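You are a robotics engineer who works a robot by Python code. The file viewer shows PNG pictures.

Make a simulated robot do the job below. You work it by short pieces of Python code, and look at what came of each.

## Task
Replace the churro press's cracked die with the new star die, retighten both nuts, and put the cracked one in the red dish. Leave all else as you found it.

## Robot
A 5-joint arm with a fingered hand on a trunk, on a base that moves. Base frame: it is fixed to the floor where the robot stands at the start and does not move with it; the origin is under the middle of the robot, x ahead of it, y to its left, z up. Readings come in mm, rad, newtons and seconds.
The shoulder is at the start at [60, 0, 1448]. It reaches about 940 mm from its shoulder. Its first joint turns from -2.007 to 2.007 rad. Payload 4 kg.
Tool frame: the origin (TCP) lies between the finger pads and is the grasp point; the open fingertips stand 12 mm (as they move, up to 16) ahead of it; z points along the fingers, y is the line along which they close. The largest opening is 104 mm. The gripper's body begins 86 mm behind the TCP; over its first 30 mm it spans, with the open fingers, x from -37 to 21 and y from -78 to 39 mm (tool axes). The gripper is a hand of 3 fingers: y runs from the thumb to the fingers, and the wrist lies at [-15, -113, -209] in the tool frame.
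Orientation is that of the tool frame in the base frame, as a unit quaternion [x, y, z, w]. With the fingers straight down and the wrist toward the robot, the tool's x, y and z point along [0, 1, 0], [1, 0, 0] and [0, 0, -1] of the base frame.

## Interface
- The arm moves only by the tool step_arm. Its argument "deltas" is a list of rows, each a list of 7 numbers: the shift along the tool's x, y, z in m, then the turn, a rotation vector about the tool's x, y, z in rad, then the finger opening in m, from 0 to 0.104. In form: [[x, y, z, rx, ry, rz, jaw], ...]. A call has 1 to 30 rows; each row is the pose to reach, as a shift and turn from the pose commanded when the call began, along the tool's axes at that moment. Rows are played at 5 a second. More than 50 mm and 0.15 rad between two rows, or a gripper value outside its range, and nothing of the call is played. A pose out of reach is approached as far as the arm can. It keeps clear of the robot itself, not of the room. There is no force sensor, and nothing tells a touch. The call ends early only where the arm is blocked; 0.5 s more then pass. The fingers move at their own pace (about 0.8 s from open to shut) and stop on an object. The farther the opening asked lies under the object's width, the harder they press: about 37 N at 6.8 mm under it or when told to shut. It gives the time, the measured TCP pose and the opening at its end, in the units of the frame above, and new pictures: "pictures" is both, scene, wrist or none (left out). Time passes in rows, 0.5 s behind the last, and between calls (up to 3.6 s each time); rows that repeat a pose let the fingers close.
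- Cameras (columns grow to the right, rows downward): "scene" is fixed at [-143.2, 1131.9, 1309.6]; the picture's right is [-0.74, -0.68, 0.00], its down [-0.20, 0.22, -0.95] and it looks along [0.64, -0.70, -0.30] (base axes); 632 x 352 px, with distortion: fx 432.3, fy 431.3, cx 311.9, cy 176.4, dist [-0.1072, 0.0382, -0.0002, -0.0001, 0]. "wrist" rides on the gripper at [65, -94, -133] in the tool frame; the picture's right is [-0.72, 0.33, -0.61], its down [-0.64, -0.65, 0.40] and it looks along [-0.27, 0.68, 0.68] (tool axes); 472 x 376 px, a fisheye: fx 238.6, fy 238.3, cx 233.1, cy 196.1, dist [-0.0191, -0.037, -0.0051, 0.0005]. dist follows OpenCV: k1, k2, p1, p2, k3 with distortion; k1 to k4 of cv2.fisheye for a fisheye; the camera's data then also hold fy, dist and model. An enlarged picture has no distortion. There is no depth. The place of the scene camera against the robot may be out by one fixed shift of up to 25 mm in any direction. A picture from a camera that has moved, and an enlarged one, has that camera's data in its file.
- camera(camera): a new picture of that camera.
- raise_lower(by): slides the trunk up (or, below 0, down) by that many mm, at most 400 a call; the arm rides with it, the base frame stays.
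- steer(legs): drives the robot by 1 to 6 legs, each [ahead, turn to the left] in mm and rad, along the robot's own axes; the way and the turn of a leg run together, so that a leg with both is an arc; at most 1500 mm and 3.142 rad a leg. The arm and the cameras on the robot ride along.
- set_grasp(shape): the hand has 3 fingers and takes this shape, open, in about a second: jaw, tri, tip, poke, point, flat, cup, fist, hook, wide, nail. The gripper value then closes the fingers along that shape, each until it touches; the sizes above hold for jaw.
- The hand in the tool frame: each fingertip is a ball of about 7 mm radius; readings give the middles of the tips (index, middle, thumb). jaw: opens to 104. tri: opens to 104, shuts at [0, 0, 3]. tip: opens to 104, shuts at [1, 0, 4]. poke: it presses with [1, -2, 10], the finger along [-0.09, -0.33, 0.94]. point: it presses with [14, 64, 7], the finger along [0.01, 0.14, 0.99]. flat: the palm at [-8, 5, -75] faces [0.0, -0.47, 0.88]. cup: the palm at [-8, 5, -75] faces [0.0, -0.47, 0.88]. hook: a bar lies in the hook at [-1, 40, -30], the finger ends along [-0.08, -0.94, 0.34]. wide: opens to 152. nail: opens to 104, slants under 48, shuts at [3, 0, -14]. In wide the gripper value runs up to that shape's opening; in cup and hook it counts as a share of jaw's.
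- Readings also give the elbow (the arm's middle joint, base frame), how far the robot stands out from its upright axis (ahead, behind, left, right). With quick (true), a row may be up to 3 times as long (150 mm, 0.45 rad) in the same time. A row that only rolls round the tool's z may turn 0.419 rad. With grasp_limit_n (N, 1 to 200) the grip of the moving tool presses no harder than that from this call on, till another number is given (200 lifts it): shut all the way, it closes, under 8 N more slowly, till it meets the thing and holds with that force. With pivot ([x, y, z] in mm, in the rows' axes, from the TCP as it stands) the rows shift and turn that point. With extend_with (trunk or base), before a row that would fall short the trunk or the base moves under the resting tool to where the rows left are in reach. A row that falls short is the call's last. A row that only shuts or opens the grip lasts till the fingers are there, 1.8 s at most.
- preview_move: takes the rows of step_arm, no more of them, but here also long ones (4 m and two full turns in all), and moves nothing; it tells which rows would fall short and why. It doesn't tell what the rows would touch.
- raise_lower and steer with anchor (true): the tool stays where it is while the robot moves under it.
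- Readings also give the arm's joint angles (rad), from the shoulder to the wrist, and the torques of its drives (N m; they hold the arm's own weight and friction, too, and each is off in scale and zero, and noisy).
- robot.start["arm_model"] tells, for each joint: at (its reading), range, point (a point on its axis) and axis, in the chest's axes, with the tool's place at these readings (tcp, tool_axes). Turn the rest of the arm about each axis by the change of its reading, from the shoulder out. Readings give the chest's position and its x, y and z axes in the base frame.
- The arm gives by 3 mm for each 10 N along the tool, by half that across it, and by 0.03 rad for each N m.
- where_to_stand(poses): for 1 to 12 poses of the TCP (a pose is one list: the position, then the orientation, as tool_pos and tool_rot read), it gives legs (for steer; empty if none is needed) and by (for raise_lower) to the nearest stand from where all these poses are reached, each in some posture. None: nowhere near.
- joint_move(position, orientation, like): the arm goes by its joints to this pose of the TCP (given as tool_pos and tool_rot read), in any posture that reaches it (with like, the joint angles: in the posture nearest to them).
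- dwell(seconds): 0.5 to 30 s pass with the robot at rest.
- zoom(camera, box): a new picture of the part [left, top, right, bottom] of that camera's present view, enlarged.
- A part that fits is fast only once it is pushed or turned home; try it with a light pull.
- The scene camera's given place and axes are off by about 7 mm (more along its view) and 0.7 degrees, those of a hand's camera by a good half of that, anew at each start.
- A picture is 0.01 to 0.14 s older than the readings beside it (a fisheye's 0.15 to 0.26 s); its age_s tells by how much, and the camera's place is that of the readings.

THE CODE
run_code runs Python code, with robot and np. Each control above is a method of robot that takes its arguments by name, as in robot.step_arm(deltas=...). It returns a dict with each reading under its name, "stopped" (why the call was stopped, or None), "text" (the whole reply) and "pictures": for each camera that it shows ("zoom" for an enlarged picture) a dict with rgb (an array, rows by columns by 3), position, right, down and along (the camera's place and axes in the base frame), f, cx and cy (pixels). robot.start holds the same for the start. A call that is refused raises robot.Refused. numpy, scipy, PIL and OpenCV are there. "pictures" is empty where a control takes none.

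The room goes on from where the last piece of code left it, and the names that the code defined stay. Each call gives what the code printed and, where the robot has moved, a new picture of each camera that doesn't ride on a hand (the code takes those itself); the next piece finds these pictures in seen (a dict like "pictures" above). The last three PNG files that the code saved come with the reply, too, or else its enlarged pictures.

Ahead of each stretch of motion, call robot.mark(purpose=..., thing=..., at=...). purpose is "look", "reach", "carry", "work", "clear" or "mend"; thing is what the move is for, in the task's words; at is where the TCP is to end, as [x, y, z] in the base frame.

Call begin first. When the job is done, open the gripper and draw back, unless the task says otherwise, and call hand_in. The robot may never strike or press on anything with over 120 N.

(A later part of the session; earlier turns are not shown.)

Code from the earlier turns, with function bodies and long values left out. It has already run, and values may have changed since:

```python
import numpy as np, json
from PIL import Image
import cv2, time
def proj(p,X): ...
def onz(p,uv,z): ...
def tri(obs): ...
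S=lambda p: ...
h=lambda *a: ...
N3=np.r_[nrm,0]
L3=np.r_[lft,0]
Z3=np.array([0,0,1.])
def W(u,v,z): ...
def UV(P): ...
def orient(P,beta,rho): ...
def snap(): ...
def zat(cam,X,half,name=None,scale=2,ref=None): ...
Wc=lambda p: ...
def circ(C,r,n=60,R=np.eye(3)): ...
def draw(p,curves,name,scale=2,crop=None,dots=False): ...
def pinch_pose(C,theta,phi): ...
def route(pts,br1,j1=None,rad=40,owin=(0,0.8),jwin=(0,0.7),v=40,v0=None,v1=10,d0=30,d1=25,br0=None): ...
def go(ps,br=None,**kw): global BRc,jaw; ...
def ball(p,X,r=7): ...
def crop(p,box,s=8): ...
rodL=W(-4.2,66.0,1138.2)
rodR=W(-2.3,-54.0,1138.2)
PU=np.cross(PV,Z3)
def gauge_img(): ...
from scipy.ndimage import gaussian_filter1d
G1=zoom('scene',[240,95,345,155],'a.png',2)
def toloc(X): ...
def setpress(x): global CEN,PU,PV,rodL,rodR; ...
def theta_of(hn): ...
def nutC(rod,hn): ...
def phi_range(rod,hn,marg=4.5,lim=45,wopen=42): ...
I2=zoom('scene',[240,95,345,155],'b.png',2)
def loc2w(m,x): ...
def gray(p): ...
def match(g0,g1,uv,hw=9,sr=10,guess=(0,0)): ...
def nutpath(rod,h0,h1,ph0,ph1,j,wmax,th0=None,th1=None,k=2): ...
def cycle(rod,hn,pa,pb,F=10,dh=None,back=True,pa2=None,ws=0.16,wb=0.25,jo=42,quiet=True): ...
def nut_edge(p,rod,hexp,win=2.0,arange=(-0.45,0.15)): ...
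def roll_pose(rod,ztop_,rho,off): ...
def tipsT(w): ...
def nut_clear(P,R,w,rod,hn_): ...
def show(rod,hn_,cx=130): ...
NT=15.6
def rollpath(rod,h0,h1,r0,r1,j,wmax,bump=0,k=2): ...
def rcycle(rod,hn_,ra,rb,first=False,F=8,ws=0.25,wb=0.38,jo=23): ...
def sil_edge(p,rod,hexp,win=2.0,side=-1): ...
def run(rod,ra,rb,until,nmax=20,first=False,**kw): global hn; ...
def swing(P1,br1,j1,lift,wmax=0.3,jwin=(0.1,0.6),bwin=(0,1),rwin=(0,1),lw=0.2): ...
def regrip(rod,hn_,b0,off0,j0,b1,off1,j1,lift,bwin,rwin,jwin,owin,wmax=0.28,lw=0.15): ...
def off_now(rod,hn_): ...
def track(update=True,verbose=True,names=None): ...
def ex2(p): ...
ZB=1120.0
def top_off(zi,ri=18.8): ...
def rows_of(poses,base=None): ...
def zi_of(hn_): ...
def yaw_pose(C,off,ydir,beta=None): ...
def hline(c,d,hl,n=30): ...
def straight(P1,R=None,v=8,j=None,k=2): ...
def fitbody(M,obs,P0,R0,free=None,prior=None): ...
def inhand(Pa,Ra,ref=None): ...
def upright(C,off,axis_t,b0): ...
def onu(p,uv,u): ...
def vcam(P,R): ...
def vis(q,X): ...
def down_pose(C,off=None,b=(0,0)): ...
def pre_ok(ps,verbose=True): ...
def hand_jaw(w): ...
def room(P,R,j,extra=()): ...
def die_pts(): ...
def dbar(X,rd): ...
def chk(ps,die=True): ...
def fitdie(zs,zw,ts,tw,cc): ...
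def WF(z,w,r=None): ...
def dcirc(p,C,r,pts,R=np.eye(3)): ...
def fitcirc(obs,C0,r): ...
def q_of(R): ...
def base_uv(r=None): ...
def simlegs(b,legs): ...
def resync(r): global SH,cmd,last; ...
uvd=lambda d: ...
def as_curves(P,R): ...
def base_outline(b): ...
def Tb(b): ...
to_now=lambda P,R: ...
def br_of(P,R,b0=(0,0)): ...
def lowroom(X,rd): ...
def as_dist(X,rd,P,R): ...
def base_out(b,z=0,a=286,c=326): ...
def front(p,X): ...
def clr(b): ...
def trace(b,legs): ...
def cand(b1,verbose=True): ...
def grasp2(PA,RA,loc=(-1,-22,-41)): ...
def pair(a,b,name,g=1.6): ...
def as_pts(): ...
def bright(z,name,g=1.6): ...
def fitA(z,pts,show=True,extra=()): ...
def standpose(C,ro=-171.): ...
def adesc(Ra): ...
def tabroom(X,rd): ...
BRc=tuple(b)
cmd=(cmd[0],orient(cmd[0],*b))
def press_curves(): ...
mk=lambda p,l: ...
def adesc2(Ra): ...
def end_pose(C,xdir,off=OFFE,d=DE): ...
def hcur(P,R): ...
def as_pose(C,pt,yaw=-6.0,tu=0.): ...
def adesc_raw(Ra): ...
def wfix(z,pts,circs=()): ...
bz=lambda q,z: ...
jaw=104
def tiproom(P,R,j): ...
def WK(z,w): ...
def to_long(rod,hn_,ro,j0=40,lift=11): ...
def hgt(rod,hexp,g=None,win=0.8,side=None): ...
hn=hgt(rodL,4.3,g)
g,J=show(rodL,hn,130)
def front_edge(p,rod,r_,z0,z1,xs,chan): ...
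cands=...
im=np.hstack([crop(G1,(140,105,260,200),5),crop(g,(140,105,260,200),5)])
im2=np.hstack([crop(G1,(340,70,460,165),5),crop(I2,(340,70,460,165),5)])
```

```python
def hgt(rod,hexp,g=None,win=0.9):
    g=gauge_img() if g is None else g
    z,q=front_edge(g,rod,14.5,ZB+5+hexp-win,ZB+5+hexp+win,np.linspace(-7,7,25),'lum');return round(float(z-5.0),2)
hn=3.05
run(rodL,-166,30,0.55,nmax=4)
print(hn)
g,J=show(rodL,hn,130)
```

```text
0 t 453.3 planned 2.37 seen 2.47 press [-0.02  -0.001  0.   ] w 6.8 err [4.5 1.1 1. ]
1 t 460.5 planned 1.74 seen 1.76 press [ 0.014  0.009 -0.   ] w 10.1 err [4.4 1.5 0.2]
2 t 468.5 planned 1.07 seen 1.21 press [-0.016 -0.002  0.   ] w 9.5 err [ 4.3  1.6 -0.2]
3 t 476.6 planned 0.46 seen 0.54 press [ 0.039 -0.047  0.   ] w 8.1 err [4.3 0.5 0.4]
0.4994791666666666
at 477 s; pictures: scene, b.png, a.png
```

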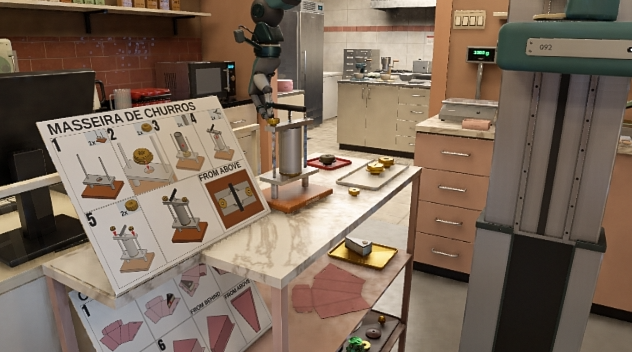

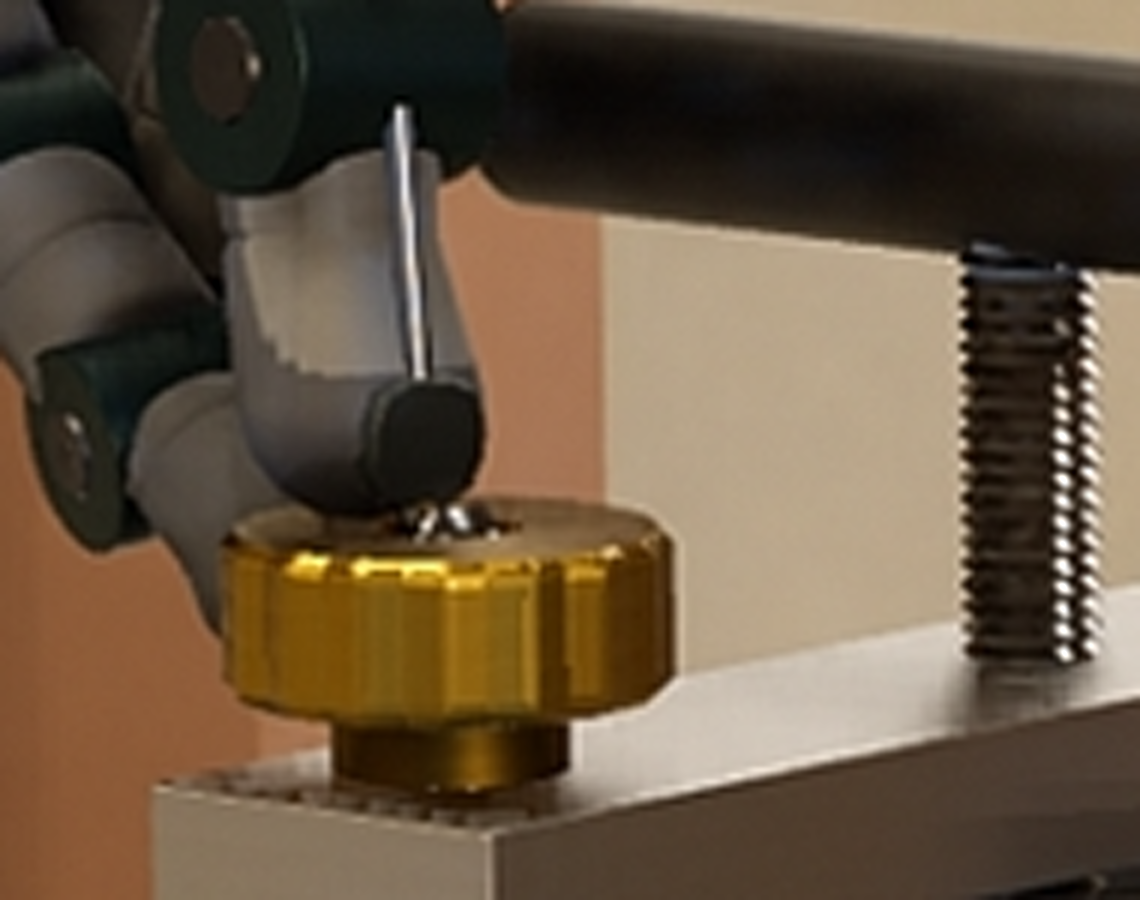

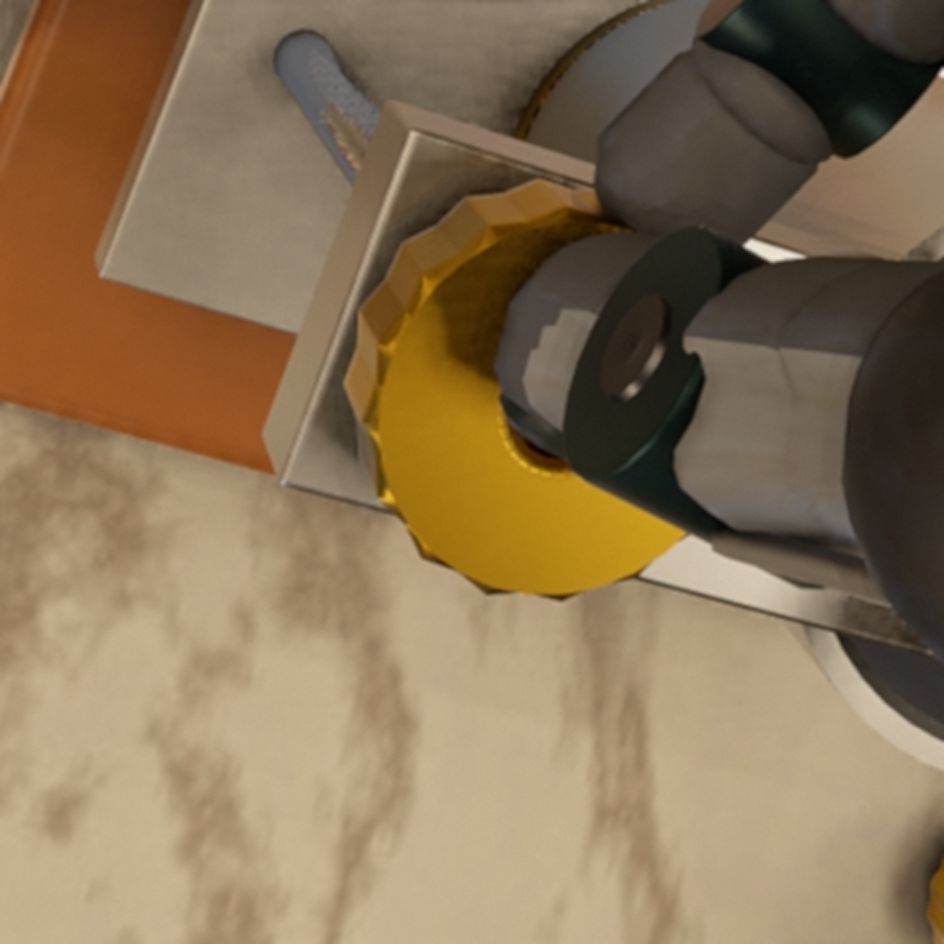

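```python
HN_L=0.52
CR=W(-134.3,-99.5,931.1)
Pn,Rn=pinch_pose(CR,0,0)
P0=cmd[0].copy()
_j=jaw;jaw=24
ps=route([P0+[0,0,26]+3*L3,W(-105,70,1165),Pn+[0,0,85],Pn],(0,0),44,rad=45,owin=(0.12,0.7),jwin=(0.1,0.5),v=42,v0=9,v1=8,d0=10,d1=12)
jaw=_j
for P,R,j in ps: print(UV(P).round(0),round(j),tiproom(P,R,j),nut_clear(P,R,j,rodL,HN_L))
print(pre_ok(ps))
```

```text
[   6.   69. 1141.] 24 [197.   69.   27.    2.    4.1  13.2  34. ] 2.9
[   2.   70. 1149.] 24 [205.   72.   32.   11.    7.8  13.   35.6] -0.3
[  -8.   71. 1158.] 24 [214.   79.   36.    3.   15.6  11.5  30.7] -0.9
[ -29.   71. 1163.] 24 [219.   93.   40.    7.   20.8  11.2  19. ] 4.3
[ -64.   71. 1164.] 27 [219.  117.   45.   25.   32.    9.6  20.9] 19.0
[ -97.   60. 1156.] 33 [211.  144.   48.   46.   44.4   1.6  36.9] 38.6
[-110.   39. 1139.] 39 [195.  158.   39.   60.   42.8  -2.8  38.1] 50.2
[-113.   19. 1121.] 42 [179.  166.   30.   56.   36.5   1.2  39.4] 63.2
[-117.   -3. 1102.] 44 [164.  176.   32.   49.   34.2  18.3  48.3] 80.9
[-121.  -29. 1080.] 44 [144.  191.   42.   50.   37.9  41.7  66.4] 105.2
[-126.  -60. 1054.] 44 [121.  212.   61.   56.   45.4  72.9  94.8] 134.3
[-131.  -86. 1025.] 44 [ 92.  232.   50.   71.   60.4 107.  119.3] 162.0
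[-133.  -99.  992.] 44 [ 58.  238.   45.   81.   75.5 127.1 137.8] 181.0
[-133. -100.  969.] 44 [ 36.  235.   39.   82.   84.4 136.1 146.2] 187.7
[-133. -100.  955.] 44 [ 21.  233.   34.   82.   91.3 141.8 151.5] 189.3
[-133. -100.  946.] 44 [ 13.  232.   33.   82.   96.3 145.5 155.2] 190.8
[-133. -100.  939.] 44 [  5.  231.   31.   84.  100.9 149.  158.2] 192.3
[-133. -100.  935.] 44 [  1.  230.   31.   85.  103.3 150.8 159.8] 193.2
True
at 477 s; pictures: scene
```

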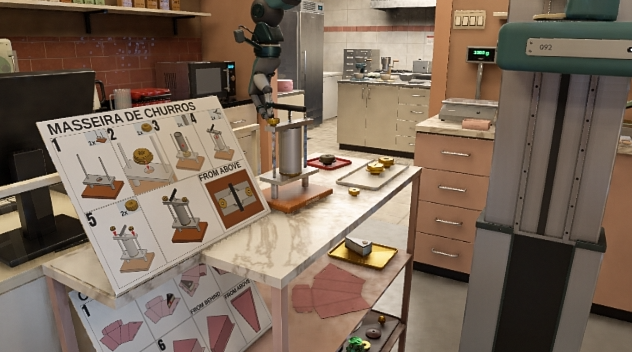

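```python
jaw=24
ps=route([P0+[0,0,16]+1.5*PU,P0+[0,0,34]+6*L3,W(-140,75,1165),Pn+[0,0,110]-8*N3,Pn],(0,0),44,rad=45,owin=(0.1,0.55),jwin=(0.25,0.7),v=42,v0=9,v1=8,d0=14,d1=12)
jaw=_j
for P,R,j in ps: print(UV(P).round(0),round(j),tiproom(P,R,j),nut_clear(P,R,j,rodL,HN_L))
ok=pre_ok(ps) and min(tiproom(*p)[5] for p in ps)>8 and min(nut_clear(*p,rodL,HN_L) for p in ps)>0.5
print(ok)
if ok:
    robot.mark(purpose='reach',thing='right nut',at=[float(x) for x in Pn])
    r=go([(P0,cmd[1],24)]+ps,(0,0))
```

```text
[   6.   69. 1141.] 24 [197.   69.   27.    2.    4.8  13.2  34.2] 3.8
[   7.   69. 1150.] 24 [206.   71.   33.   10.   11.   14.8  37.8] 4.1
[   7.   72. 1162.] 24 [218.   71.   43.   16.   20.8  16.6  43.9] 8.0
[ -10.   74. 1169.] 24 [225.   81.   47.    7.   26.4  18.5  34.6] 9.9
[ -42.   75. 1169.] 24 [225.  101.   49.   15.   28.7  17.7  22.6] 14.1
[ -74.   75. 1168.] 24 [225.  125.   56.   36.   43.1  18.7  33.5] 30.1
[ -97.   75. 1167.] 24 [225.  145.   67.   53.   59.   22.6  51.2] 48.5
[-119.   71. 1163.] 25 [223.  165.   77.   72.   74.3  31.6  68.1] 65.1
[-135.   58. 1153.] 28 [215.  182.   80.   86.   83.3  37.5  78.9] 77.7
[-140.   34. 1137.] 32 [201.  188.   71.   93.   79.5  35.9  78.2] 83.3
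[-140.    1. 1114.] 37 [180.  195.   62.   81.   70.4  35.4  76.6] 94.6
[-140.  -33. 1090.] 42 [157.  209.   64.   71.   60.2  57.5  85.3] 118.3
[-141.  -68. 1067.] 44 [133.  230.   80.   72.   57.   85.5 108.8] 149.9
[-140.  -93. 1035.] 44 [101.  244.   65.   83.   71.2 114.7 130. ] 172.1
[-137. -100.  997.] 44 [ 63.  242.   51.   85.   78.9 129.3 140.3] 183.2
[-135. -100.  971.] 44 [ 38.  237.   41.   84.   85.4 136.7 147.1] 189.2
[-134. -100.  956.] 44 [ 22.  234.   34.   83.   91.9 142.4 152.1] 190.5
[-134. -100.  947.] 44 [ 13.  232.   33.   83.   96.6 145.9 155.6] 191.4
[-133. -100.  939.] 44 [  5.  231.   31.   84.  101.  149.1 158.3] 192.5
[-133. -100.  935.] 44 [  1.  230.   31.   85.  103.3 150.8 159.8] 193.2
True
t 481.9 uvz [-132.5  -99.1  934.6] err uvz [ 0.2  0.8 -0.1] [ 0.002  0.004 -0.002] w 43.5 tq [  1.56 -16.46  -1.13  -0.77  -0.08] tips [[-0.5, 28.8, 4.2], [-8.2, -2.7, -47.2], [0.1, -30.4, 3.2]]
at 482 s; pictures: scene
```

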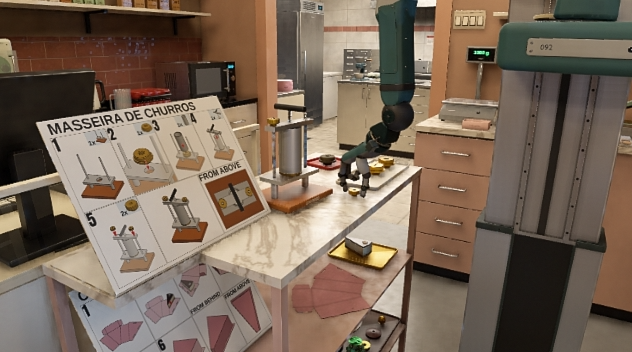

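```python
w=snap()
tips=[cmd[0]+cmd[1]@np.array(t) for t in [(0.8,44/2+6.2,3.8),(0.4,-44/2-7.9,2.9)]]
zw=zat('wrist',CR,45,None,ref=w);q=Wc(zw);draw(q,[circ(CR+[0,0,5],14.2),np.vstack([ball(q,t) for t in tips])],'z0.png')
zs=zat('scene',CR,22,None);q=S(zs);draw(q,[circ(CR+[0,0,5],14.2),np.vstack([ball(q,t) for t in tips])],'z1.png')
print(track(),hgt(rodL,0.5))
```

```text
press moved [-0.01  0.02 -0.02] now [-12.   15.3] -5.99 n 7 rms 0.15
[-0.015  0.021 -0.   ] 0.56
at 482 s; pictures: z0.png, z1.png
```

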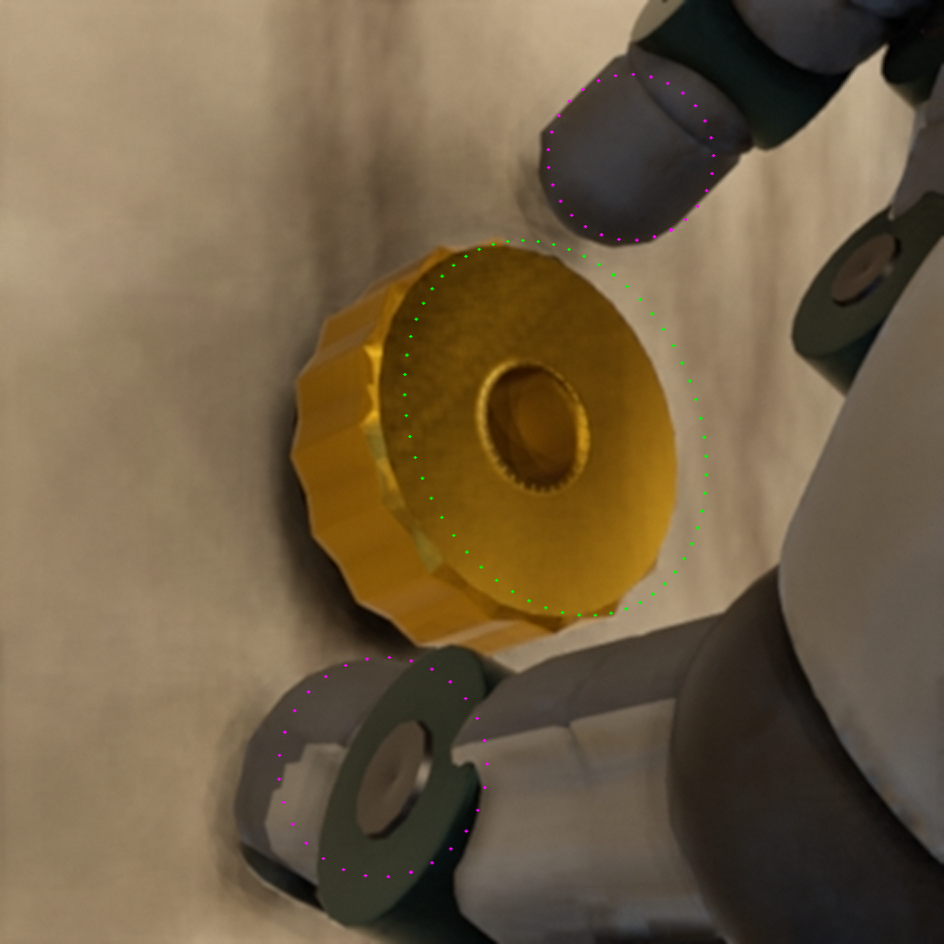

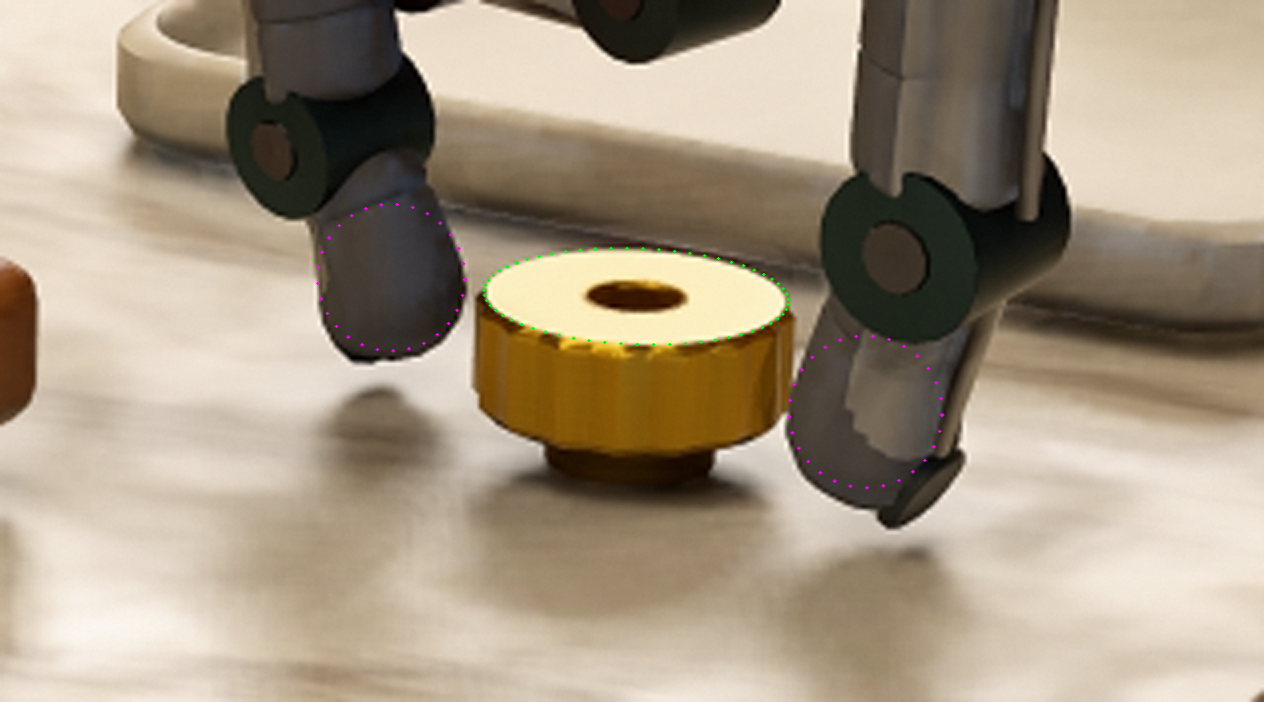

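```python
P0=cmd[0].copy()
r=go([(P0,cmd[1],18)],grasp_limit_n=12)
Ph,Rh=pinch_pose(nutC(rodR,18.2+5.5),0,0)
ps=route([P0+[0,0,60],W(-112,-78,Ph[2]+18),Ph+[0,0,16]-5*L3-15*N3,Ph],(0,0),18,rad=45,v=36,v0=8,v1=6,d0=6,d1=8)
print(np.min([tiproom(P,R,24) for P,R,j in ps],0))
if 18.5<r['width']<30 and pre_ok(ps) and np.min([tiproom(P,R,24)[1:] for P,R,j in ps])>8:
    robot.mark(purpose='carry',thing='right nut',at=[float(x) for x in Ph-[0,0,18]])
    r=go(ps,(0,0))
```

```text
t 483.0 uvz [-132.4  -99.2  934.5] err uvz [ 0.4  0.7 -0.2] [ 0.002  0.005 -0.002] w 27.0 tq [  0.95 -16.59  -0.89  -0.97  -0.02] tips [[1.8, 17.2, 3.4], [-9.1, -3.2, -51.8], [0.5, -18.7, 2.7]]
[  5.  176.   31.   13.   26.9  44.1  49.9]
t 486.5 uvz [ -16.4  -44.4 1157.4] err uvz [ 0.4  0.2 -0.2] [ 0.002  0.006 -0.004] w 26.6 tq [  0.75 -16.7   -4.34  -1.07   0.02] tips [[1.8, 17.2, 3.4], [-9.4, -2.3, -58.4], [-0.1, -18.8, 2.1]]
at 487 s; pictures: scene
```

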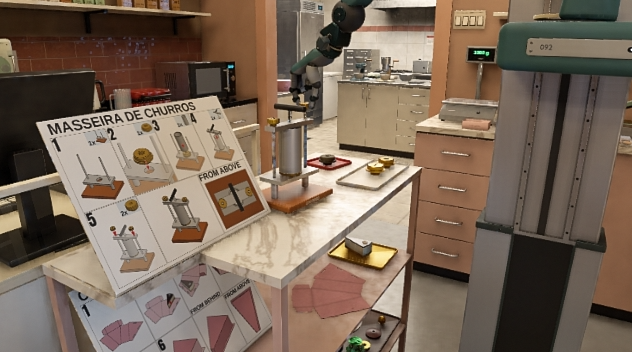

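```python
w=snap();topn=bz(rodR,ZB+23.7+NT)
cv=[circ(topn,14.2),circ(topn,4.5),circ(topn-[0,0,NT],8),circ(bz(rodR,1119.5),4)]
zw=zat('wrist',topn-[0,0,10],45,None,ref=w);q=Wc(zw);draw(q,cv,'z0.png')
zs=zat('scene',topn-[0,0,17],20,None);draw(S(zs),cv,'z1.png')
```

```text
at 487 s; pictures: z0.png, z1.png
```

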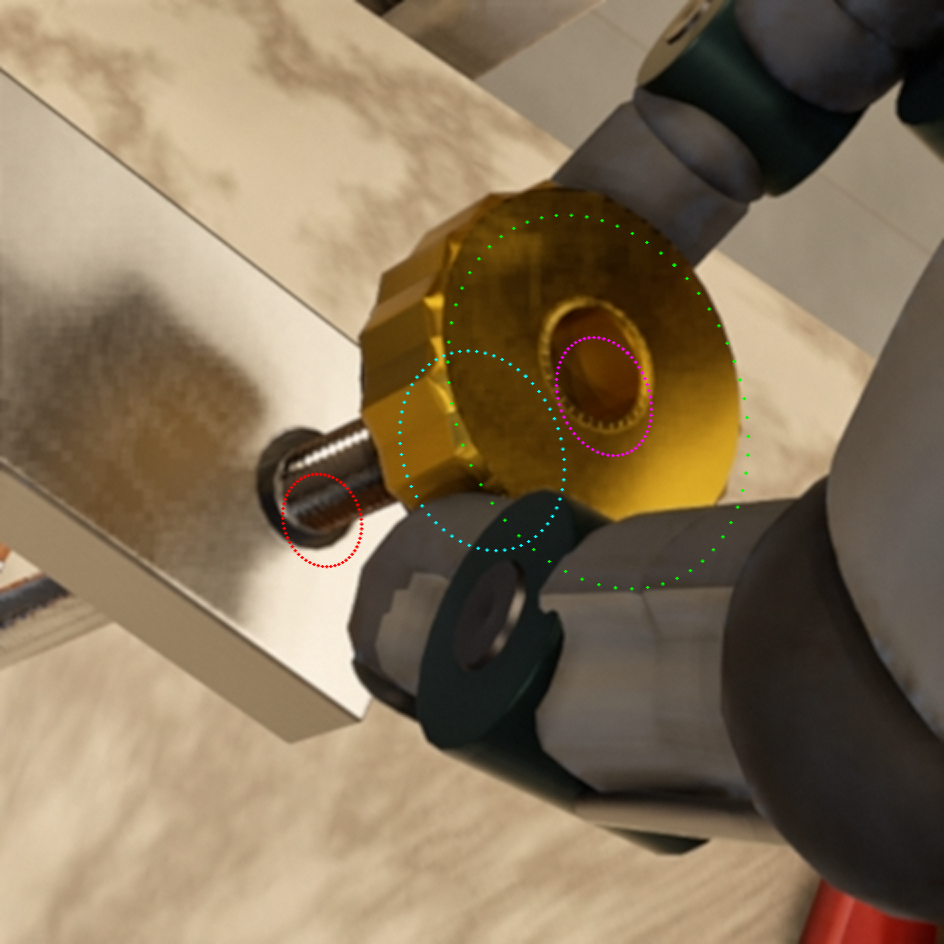

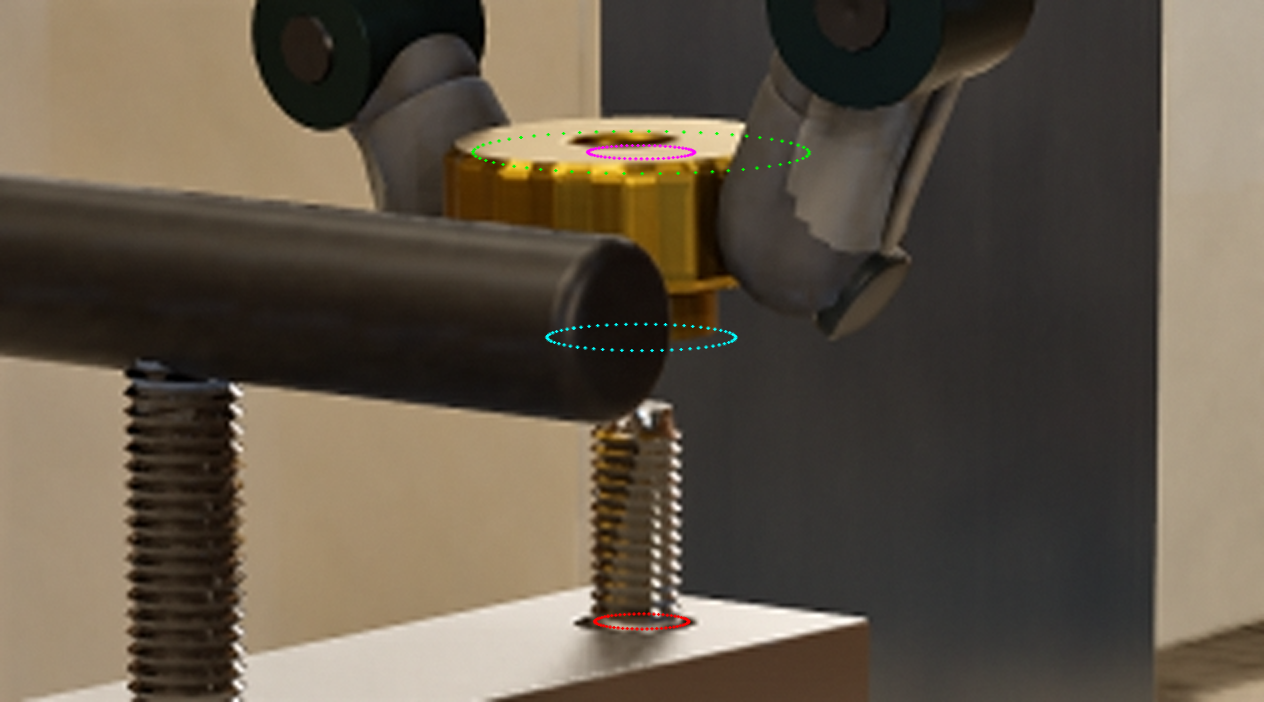

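```python
print(cmd, jaw, BRc, UV(cmd[0]))
```

```text
(array([ 610.842,  353.974, 1157.6  ]), array([[-0.096,  0.995, -0.   ],
       [ 0.995,  0.096, -0.   ],
       [-0.   , -0.   , -1.   ]])) 18.0 (0, 0) [ -16.715  -44.534 1157.6  ]
at 487 s; pictures: none, as the robot has not moved
```

```python
w=snap()
Xc=np.r_[rodR[:2],1138]
zw=zat('wrist',Xc,50,'a.png',ref=w)
zs=zat('scene',Xc,40,'b.png')
print(zw['rgb'].shape, zs['rgb'].shape)
```

```text
(472, 472, 3) (351, 632, 3)
at 487 s; pictures: a.png, b.png
```

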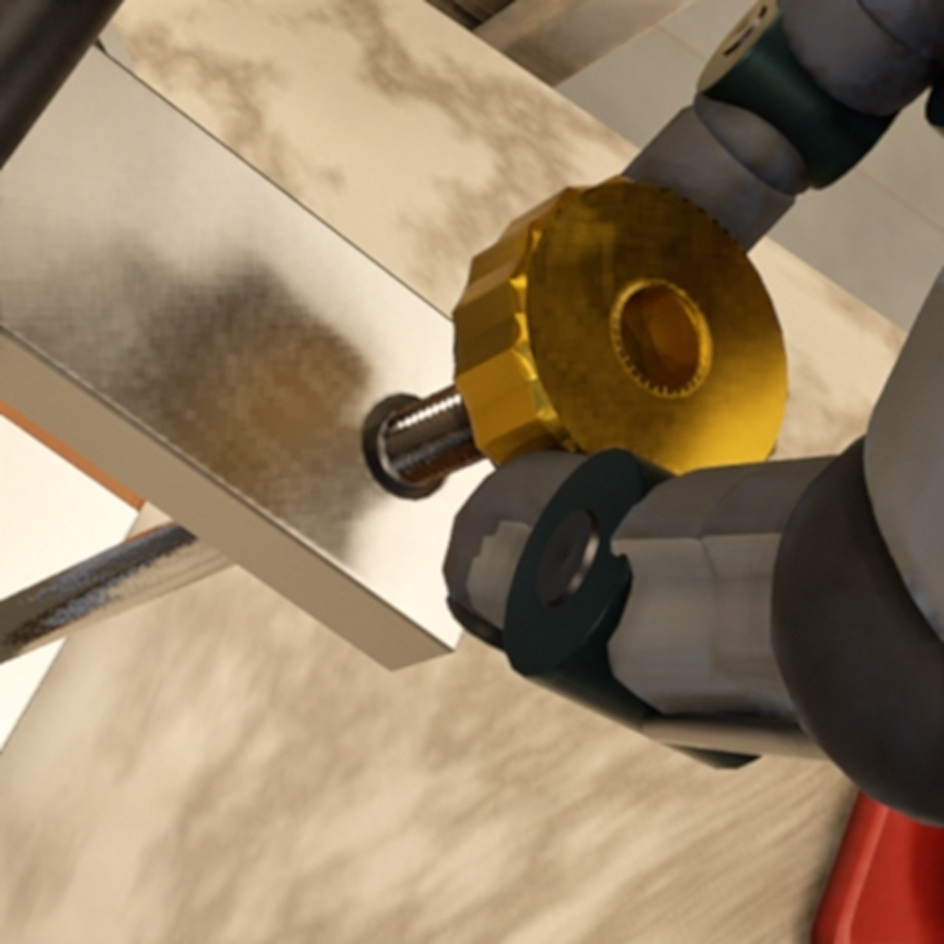

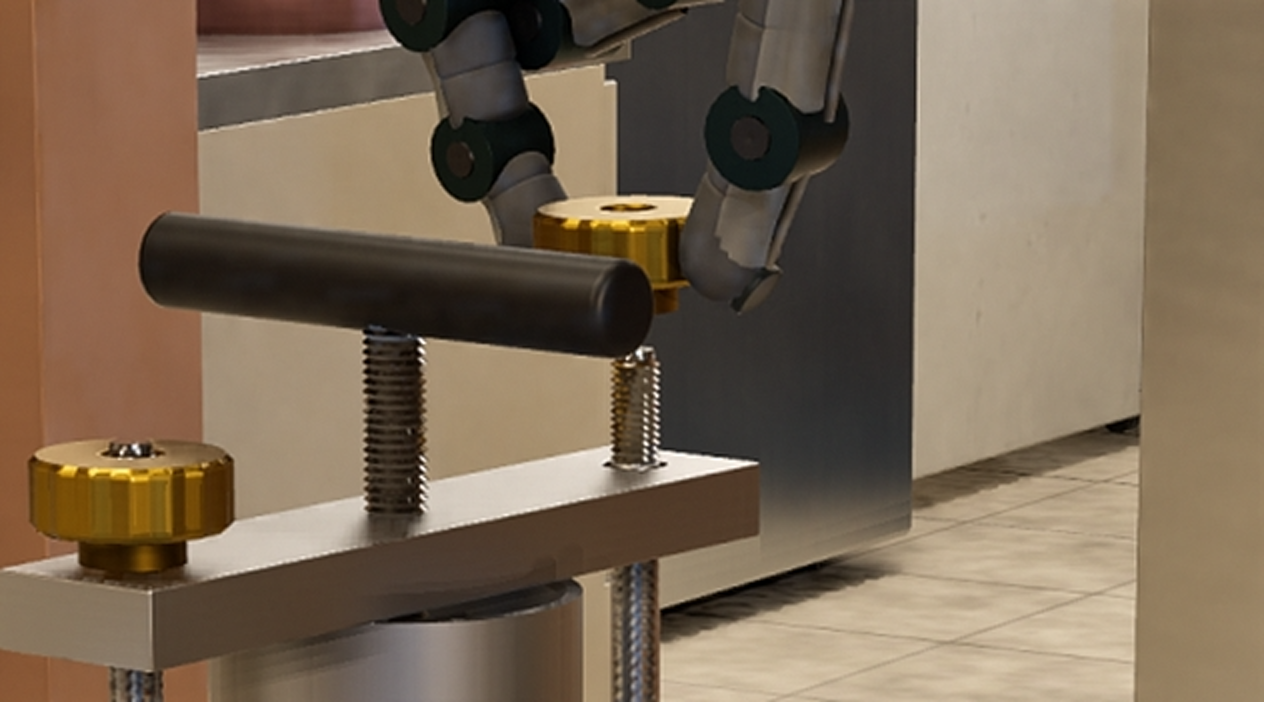

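```python
Xn,e1=tri([(Wc(zw),h(661,337)),(S(zs),h(629,208))])
Xr,e2=tri([(Wc(zw),h(408,447)),(S(zs),h(636,465))])
print(UV(Xn),e1,UV(Xr),e2,UV(Xr)-UV(Xn), UV(np.r_[rodR[:2],0]))
# from wrist only with z fixed
for zn in (1159.5,1160,1160.5):
    print(zn,UV(onz(Wc(zw),h(661,337),zn)),UV(onz(Wc(zw),h(408,447),zn-40.5)))
draw(Wc(zw),[circ(Xn,15),circ(Xn,4.5),circ(Xr,4),np.array([Xr+[0,0,z] for z in np.arange(-40,45,1.)])],'a.png')
draw(S(zs),[circ(Xn,15),circ(Xn,4.5),circ(Xr,4),np.array([Xr+[0,0,z] for z in np.arange(-40,45,1.)])],'b.png')
```

```text
[ -17.606  -42.336 1160.545] [0.39838424222752594, 0.3983842422275278] [ -17.827  -42.473 1119.855] [1.2011978660633922, 1.201197866063239] [ -0.221  -0.137 -40.689] [-18.305 -44.356   0.   ]
1159.5 [ -16.483  -42.832 1159.5  ] [ -16.224  -42.395 1119.   ]
1160 [ -16.825  -42.536 1160.   ] [ -16.485  -42.171 1119.5  ]
1160.5 [ -17.167  -42.239 1160.5  ] [ -16.746  -41.946 1120.   ]
at 487 s; pictures: a.png, b.png
```

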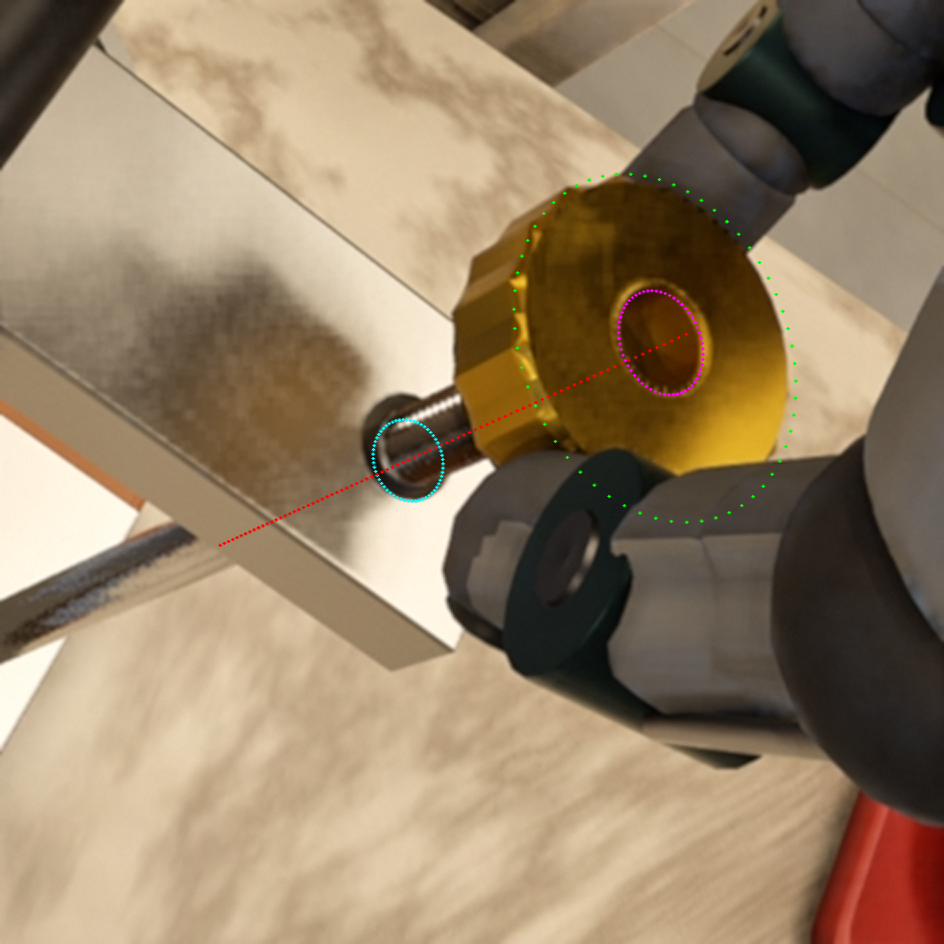

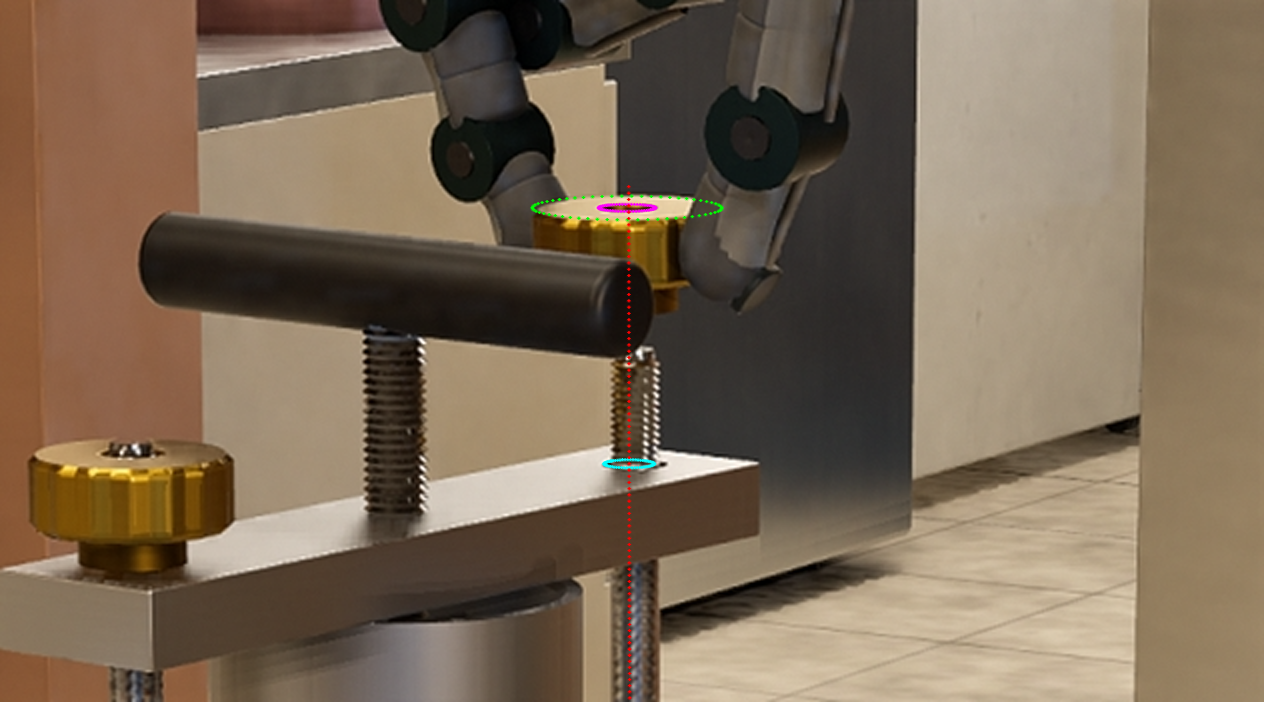

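```python
Ph2=Ph+N3*(-0.95)+L3*(-0.2)
robot.mark(purpose='carry',thing='right nut',at=(Ph2+[0,0,-19.6]).round(1).tolist())
def at(dz,k=1.0):
    P=Ph+(Ph2-Ph)*k+np.array([0,0,-dz]);return (P,orient(P,0,0),18)
r=go([at(1.5,0.6),at(4,1),at(5.6,1)],(0,0),grasp_limit_n=12)
```

```text
t 487.4 uvz [ -16.4  -43.8 1152.6] err uvz [1.3 1.  0.6] [ 0.003  0.004 -0.002] w 26.6 tq [  0.76 -17.27  -4.53  -1.08   0.  ] tips [[1.8, 17.2, 3.4], [-9.4, -2.3, -58.4], [-0.1, -18.8, 2.1]]
at 487 s; pictures: scene
```

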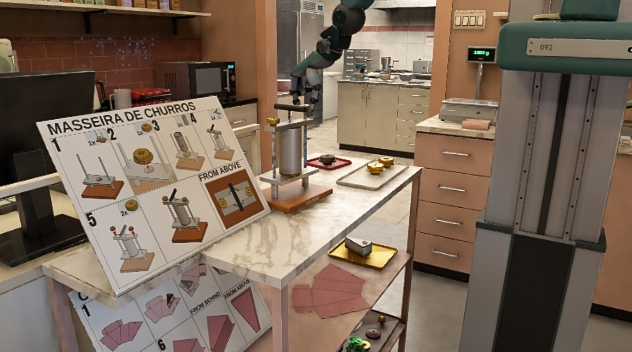

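```python
w=snap()
zw=zat('wrist',Xc,50,'a.png',ref=w)
zs=zat('scene',Xc,40,'b.png')
```

```text
at 487 s; pictures: a.png, b.png
```

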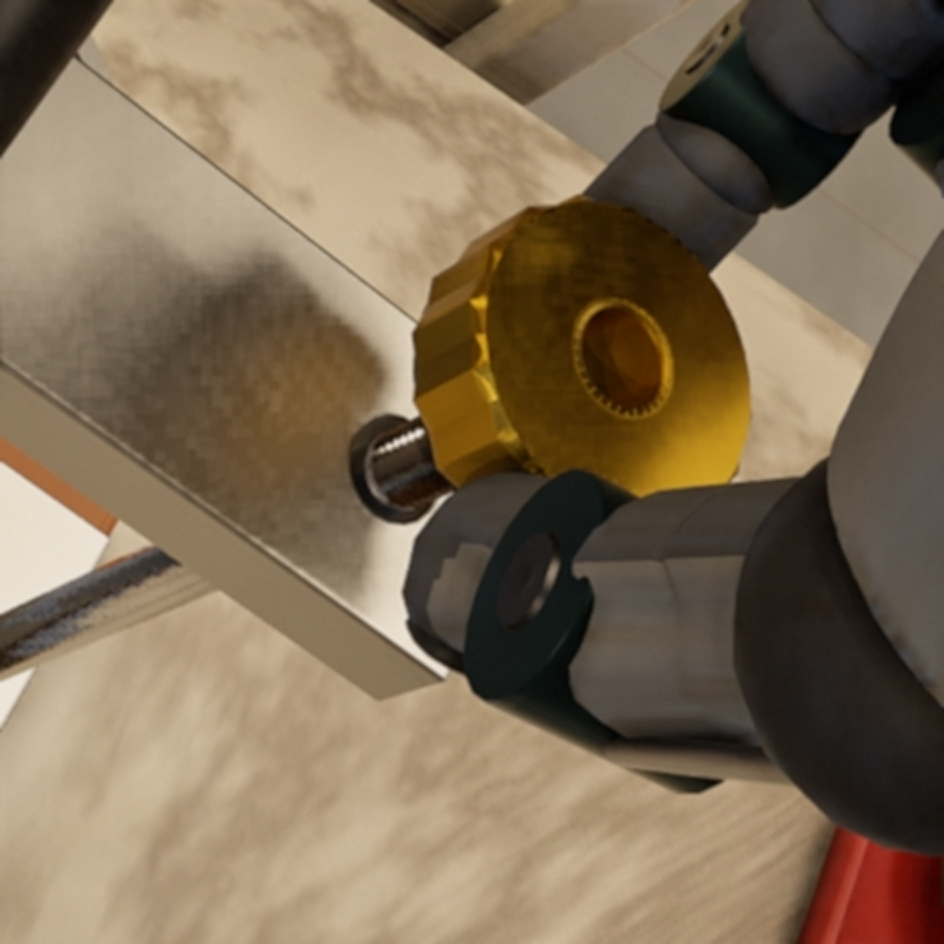

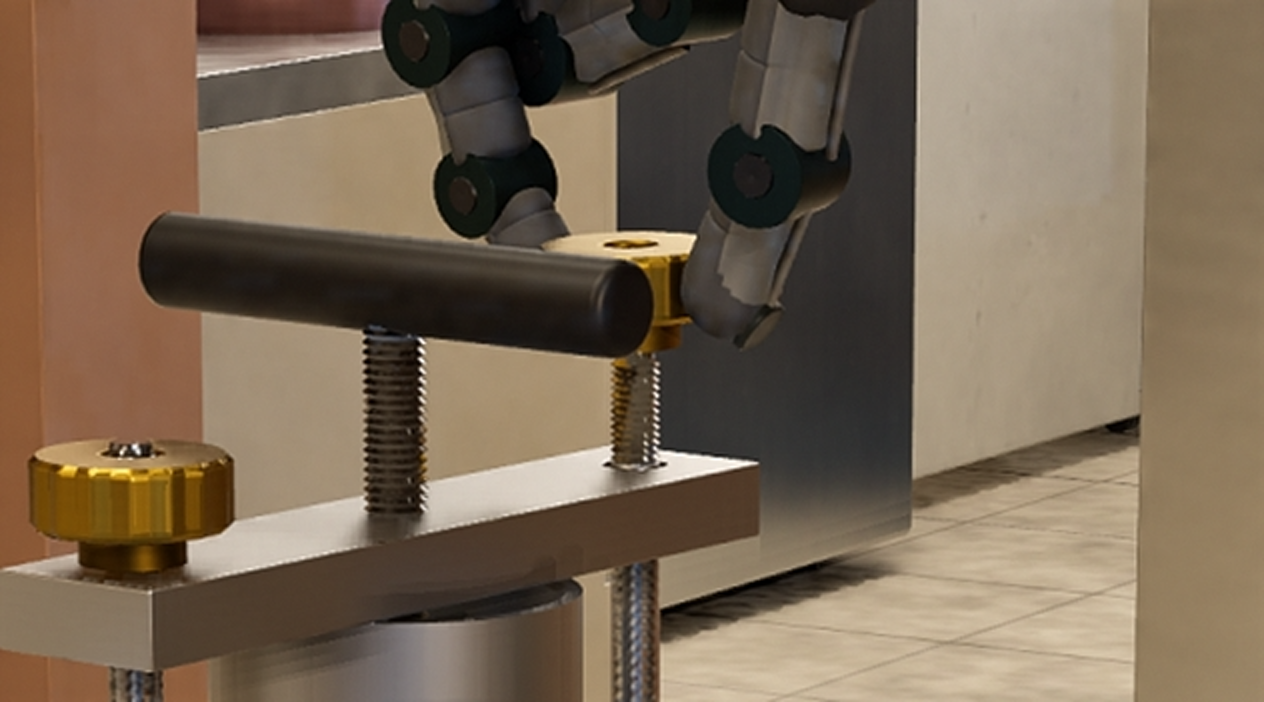

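```python
Xn,e1=tri([(Wc(zw),h(623,357)),(S(zs),h(632,244))])
Xr,e2=tri([(Wc(zw),h(396,469)),(S(zs),h(636,465))])
print(UV(Xn),e1,UV(Xr),e2,UV(Xr)-UV(Xn))
Xn2=onz(Wc(zw),h(623,357),1154.5);Xr2=onz(Wc(zw),h(396,469),1119.7);print(UV(Xn2),UV(Xr2),UV(Xr2)-UV(Xn2))
zw2=zat('wrist',np.r_[rodR[:2],1110],75,ref=w)
ax=lambda X: np.array([X+[0,0,z] for z in np.arange(-160,40,2.)])
dcam=np.array(Wc(zw)['position'])-Xr2;dcam[2]=0;dcam/=np.linalg.norm(dcam);pp_=np.cross(Z3,dcam)
draw(Wc(zw2),[ax(Xr2+4*pp_),ax(Xr2-4*pp_),circ(Xn2,4.5)],'a.png')
```

```text
[ -17.954  -42.497 1154.912] [0.4877258215333467, 0.4877258215334509] [ -18.616  -42.665 1119.716] [0.40930837390404173, 0.409308373903883] [ -0.662  -0.168 -35.196]
[ -17.167  -42.594 1154.5  ] [ -18.212  -42.518 1119.7  ] [ -1.045   0.076 -34.8  ]
at 487 s; pictures: a.png
```

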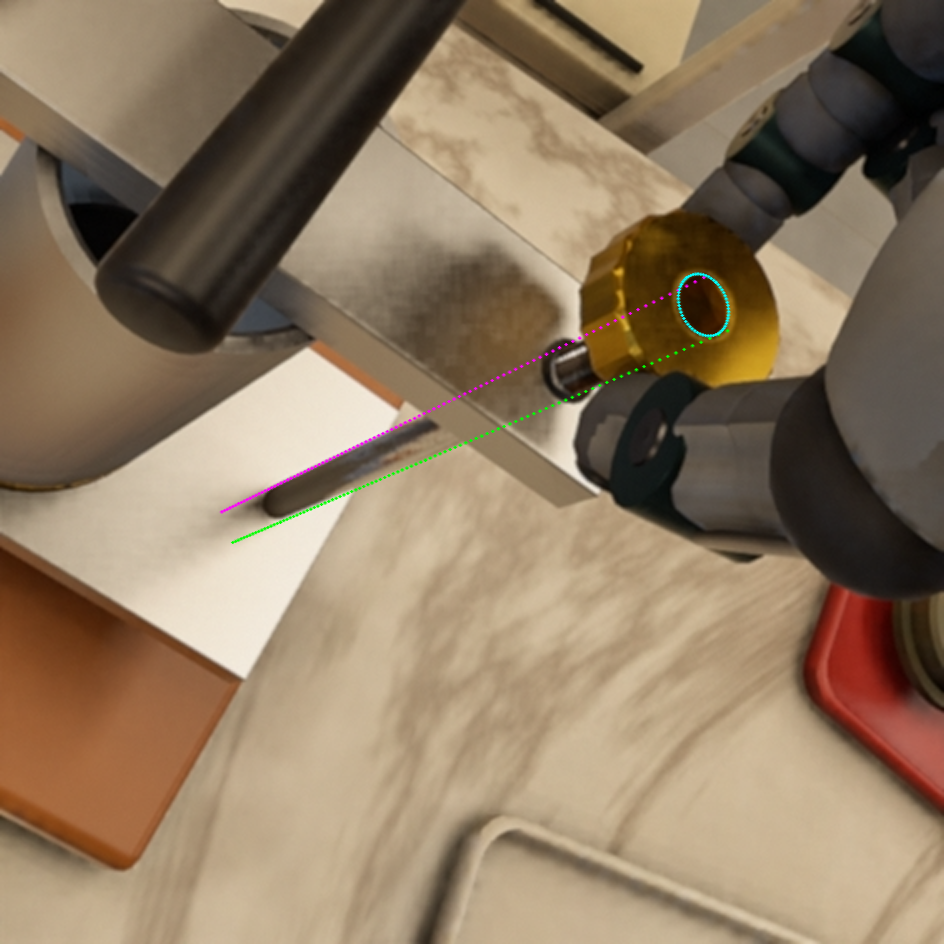

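```python
Ph3=Ph2+N3*(-0.65)+L3*(-0.1)
def at3(dz):
    P=Ph3+np.array([0,0,-dz]);return (P,orient(P,0,0),18)
r=go([at3(d) for d in (6.3,8,11,14.5,17.5,19.1,19.7)],(0,0),grasp_limit_n=12)
```

```text
t 489.2 uvz [ -17.   -44.7 1138.3] err uvz [1.3 0.1 0.4] [ 0.003  0.002 -0.003] w 26.4 tq [ -0.85 -15.69  -3.28  -0.41   0.06] tips [[0.2, 19.1, 4.0], [-9.4, -2.3, -58.4], [-0.1, -18.8, 2.1]]
at 489 s; pictures: scene
```

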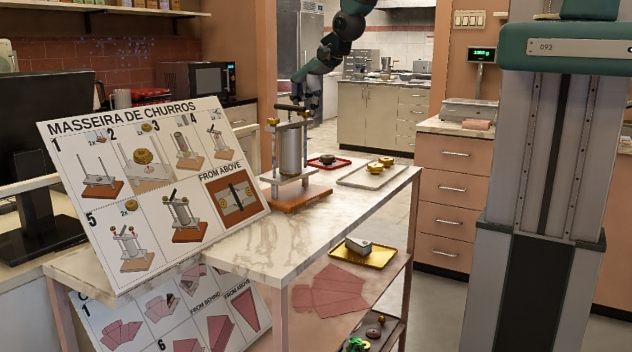

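```python
w=snap()
zw=zat('wrist',Xc,50,'a.png',ref=w)
zs=zat('scene',Xc,40,'b.png')
print(track(update=False))
print(hgt(rodR,5.3))
```

```text
press moved [-0.05  0.12 -0.01] now [-12.1  15.4] -5.99 n 7 rms 0.22
[-0.077  0.103 -0.   ]
4.84
at 489 s; pictures: a.png, b.png
```

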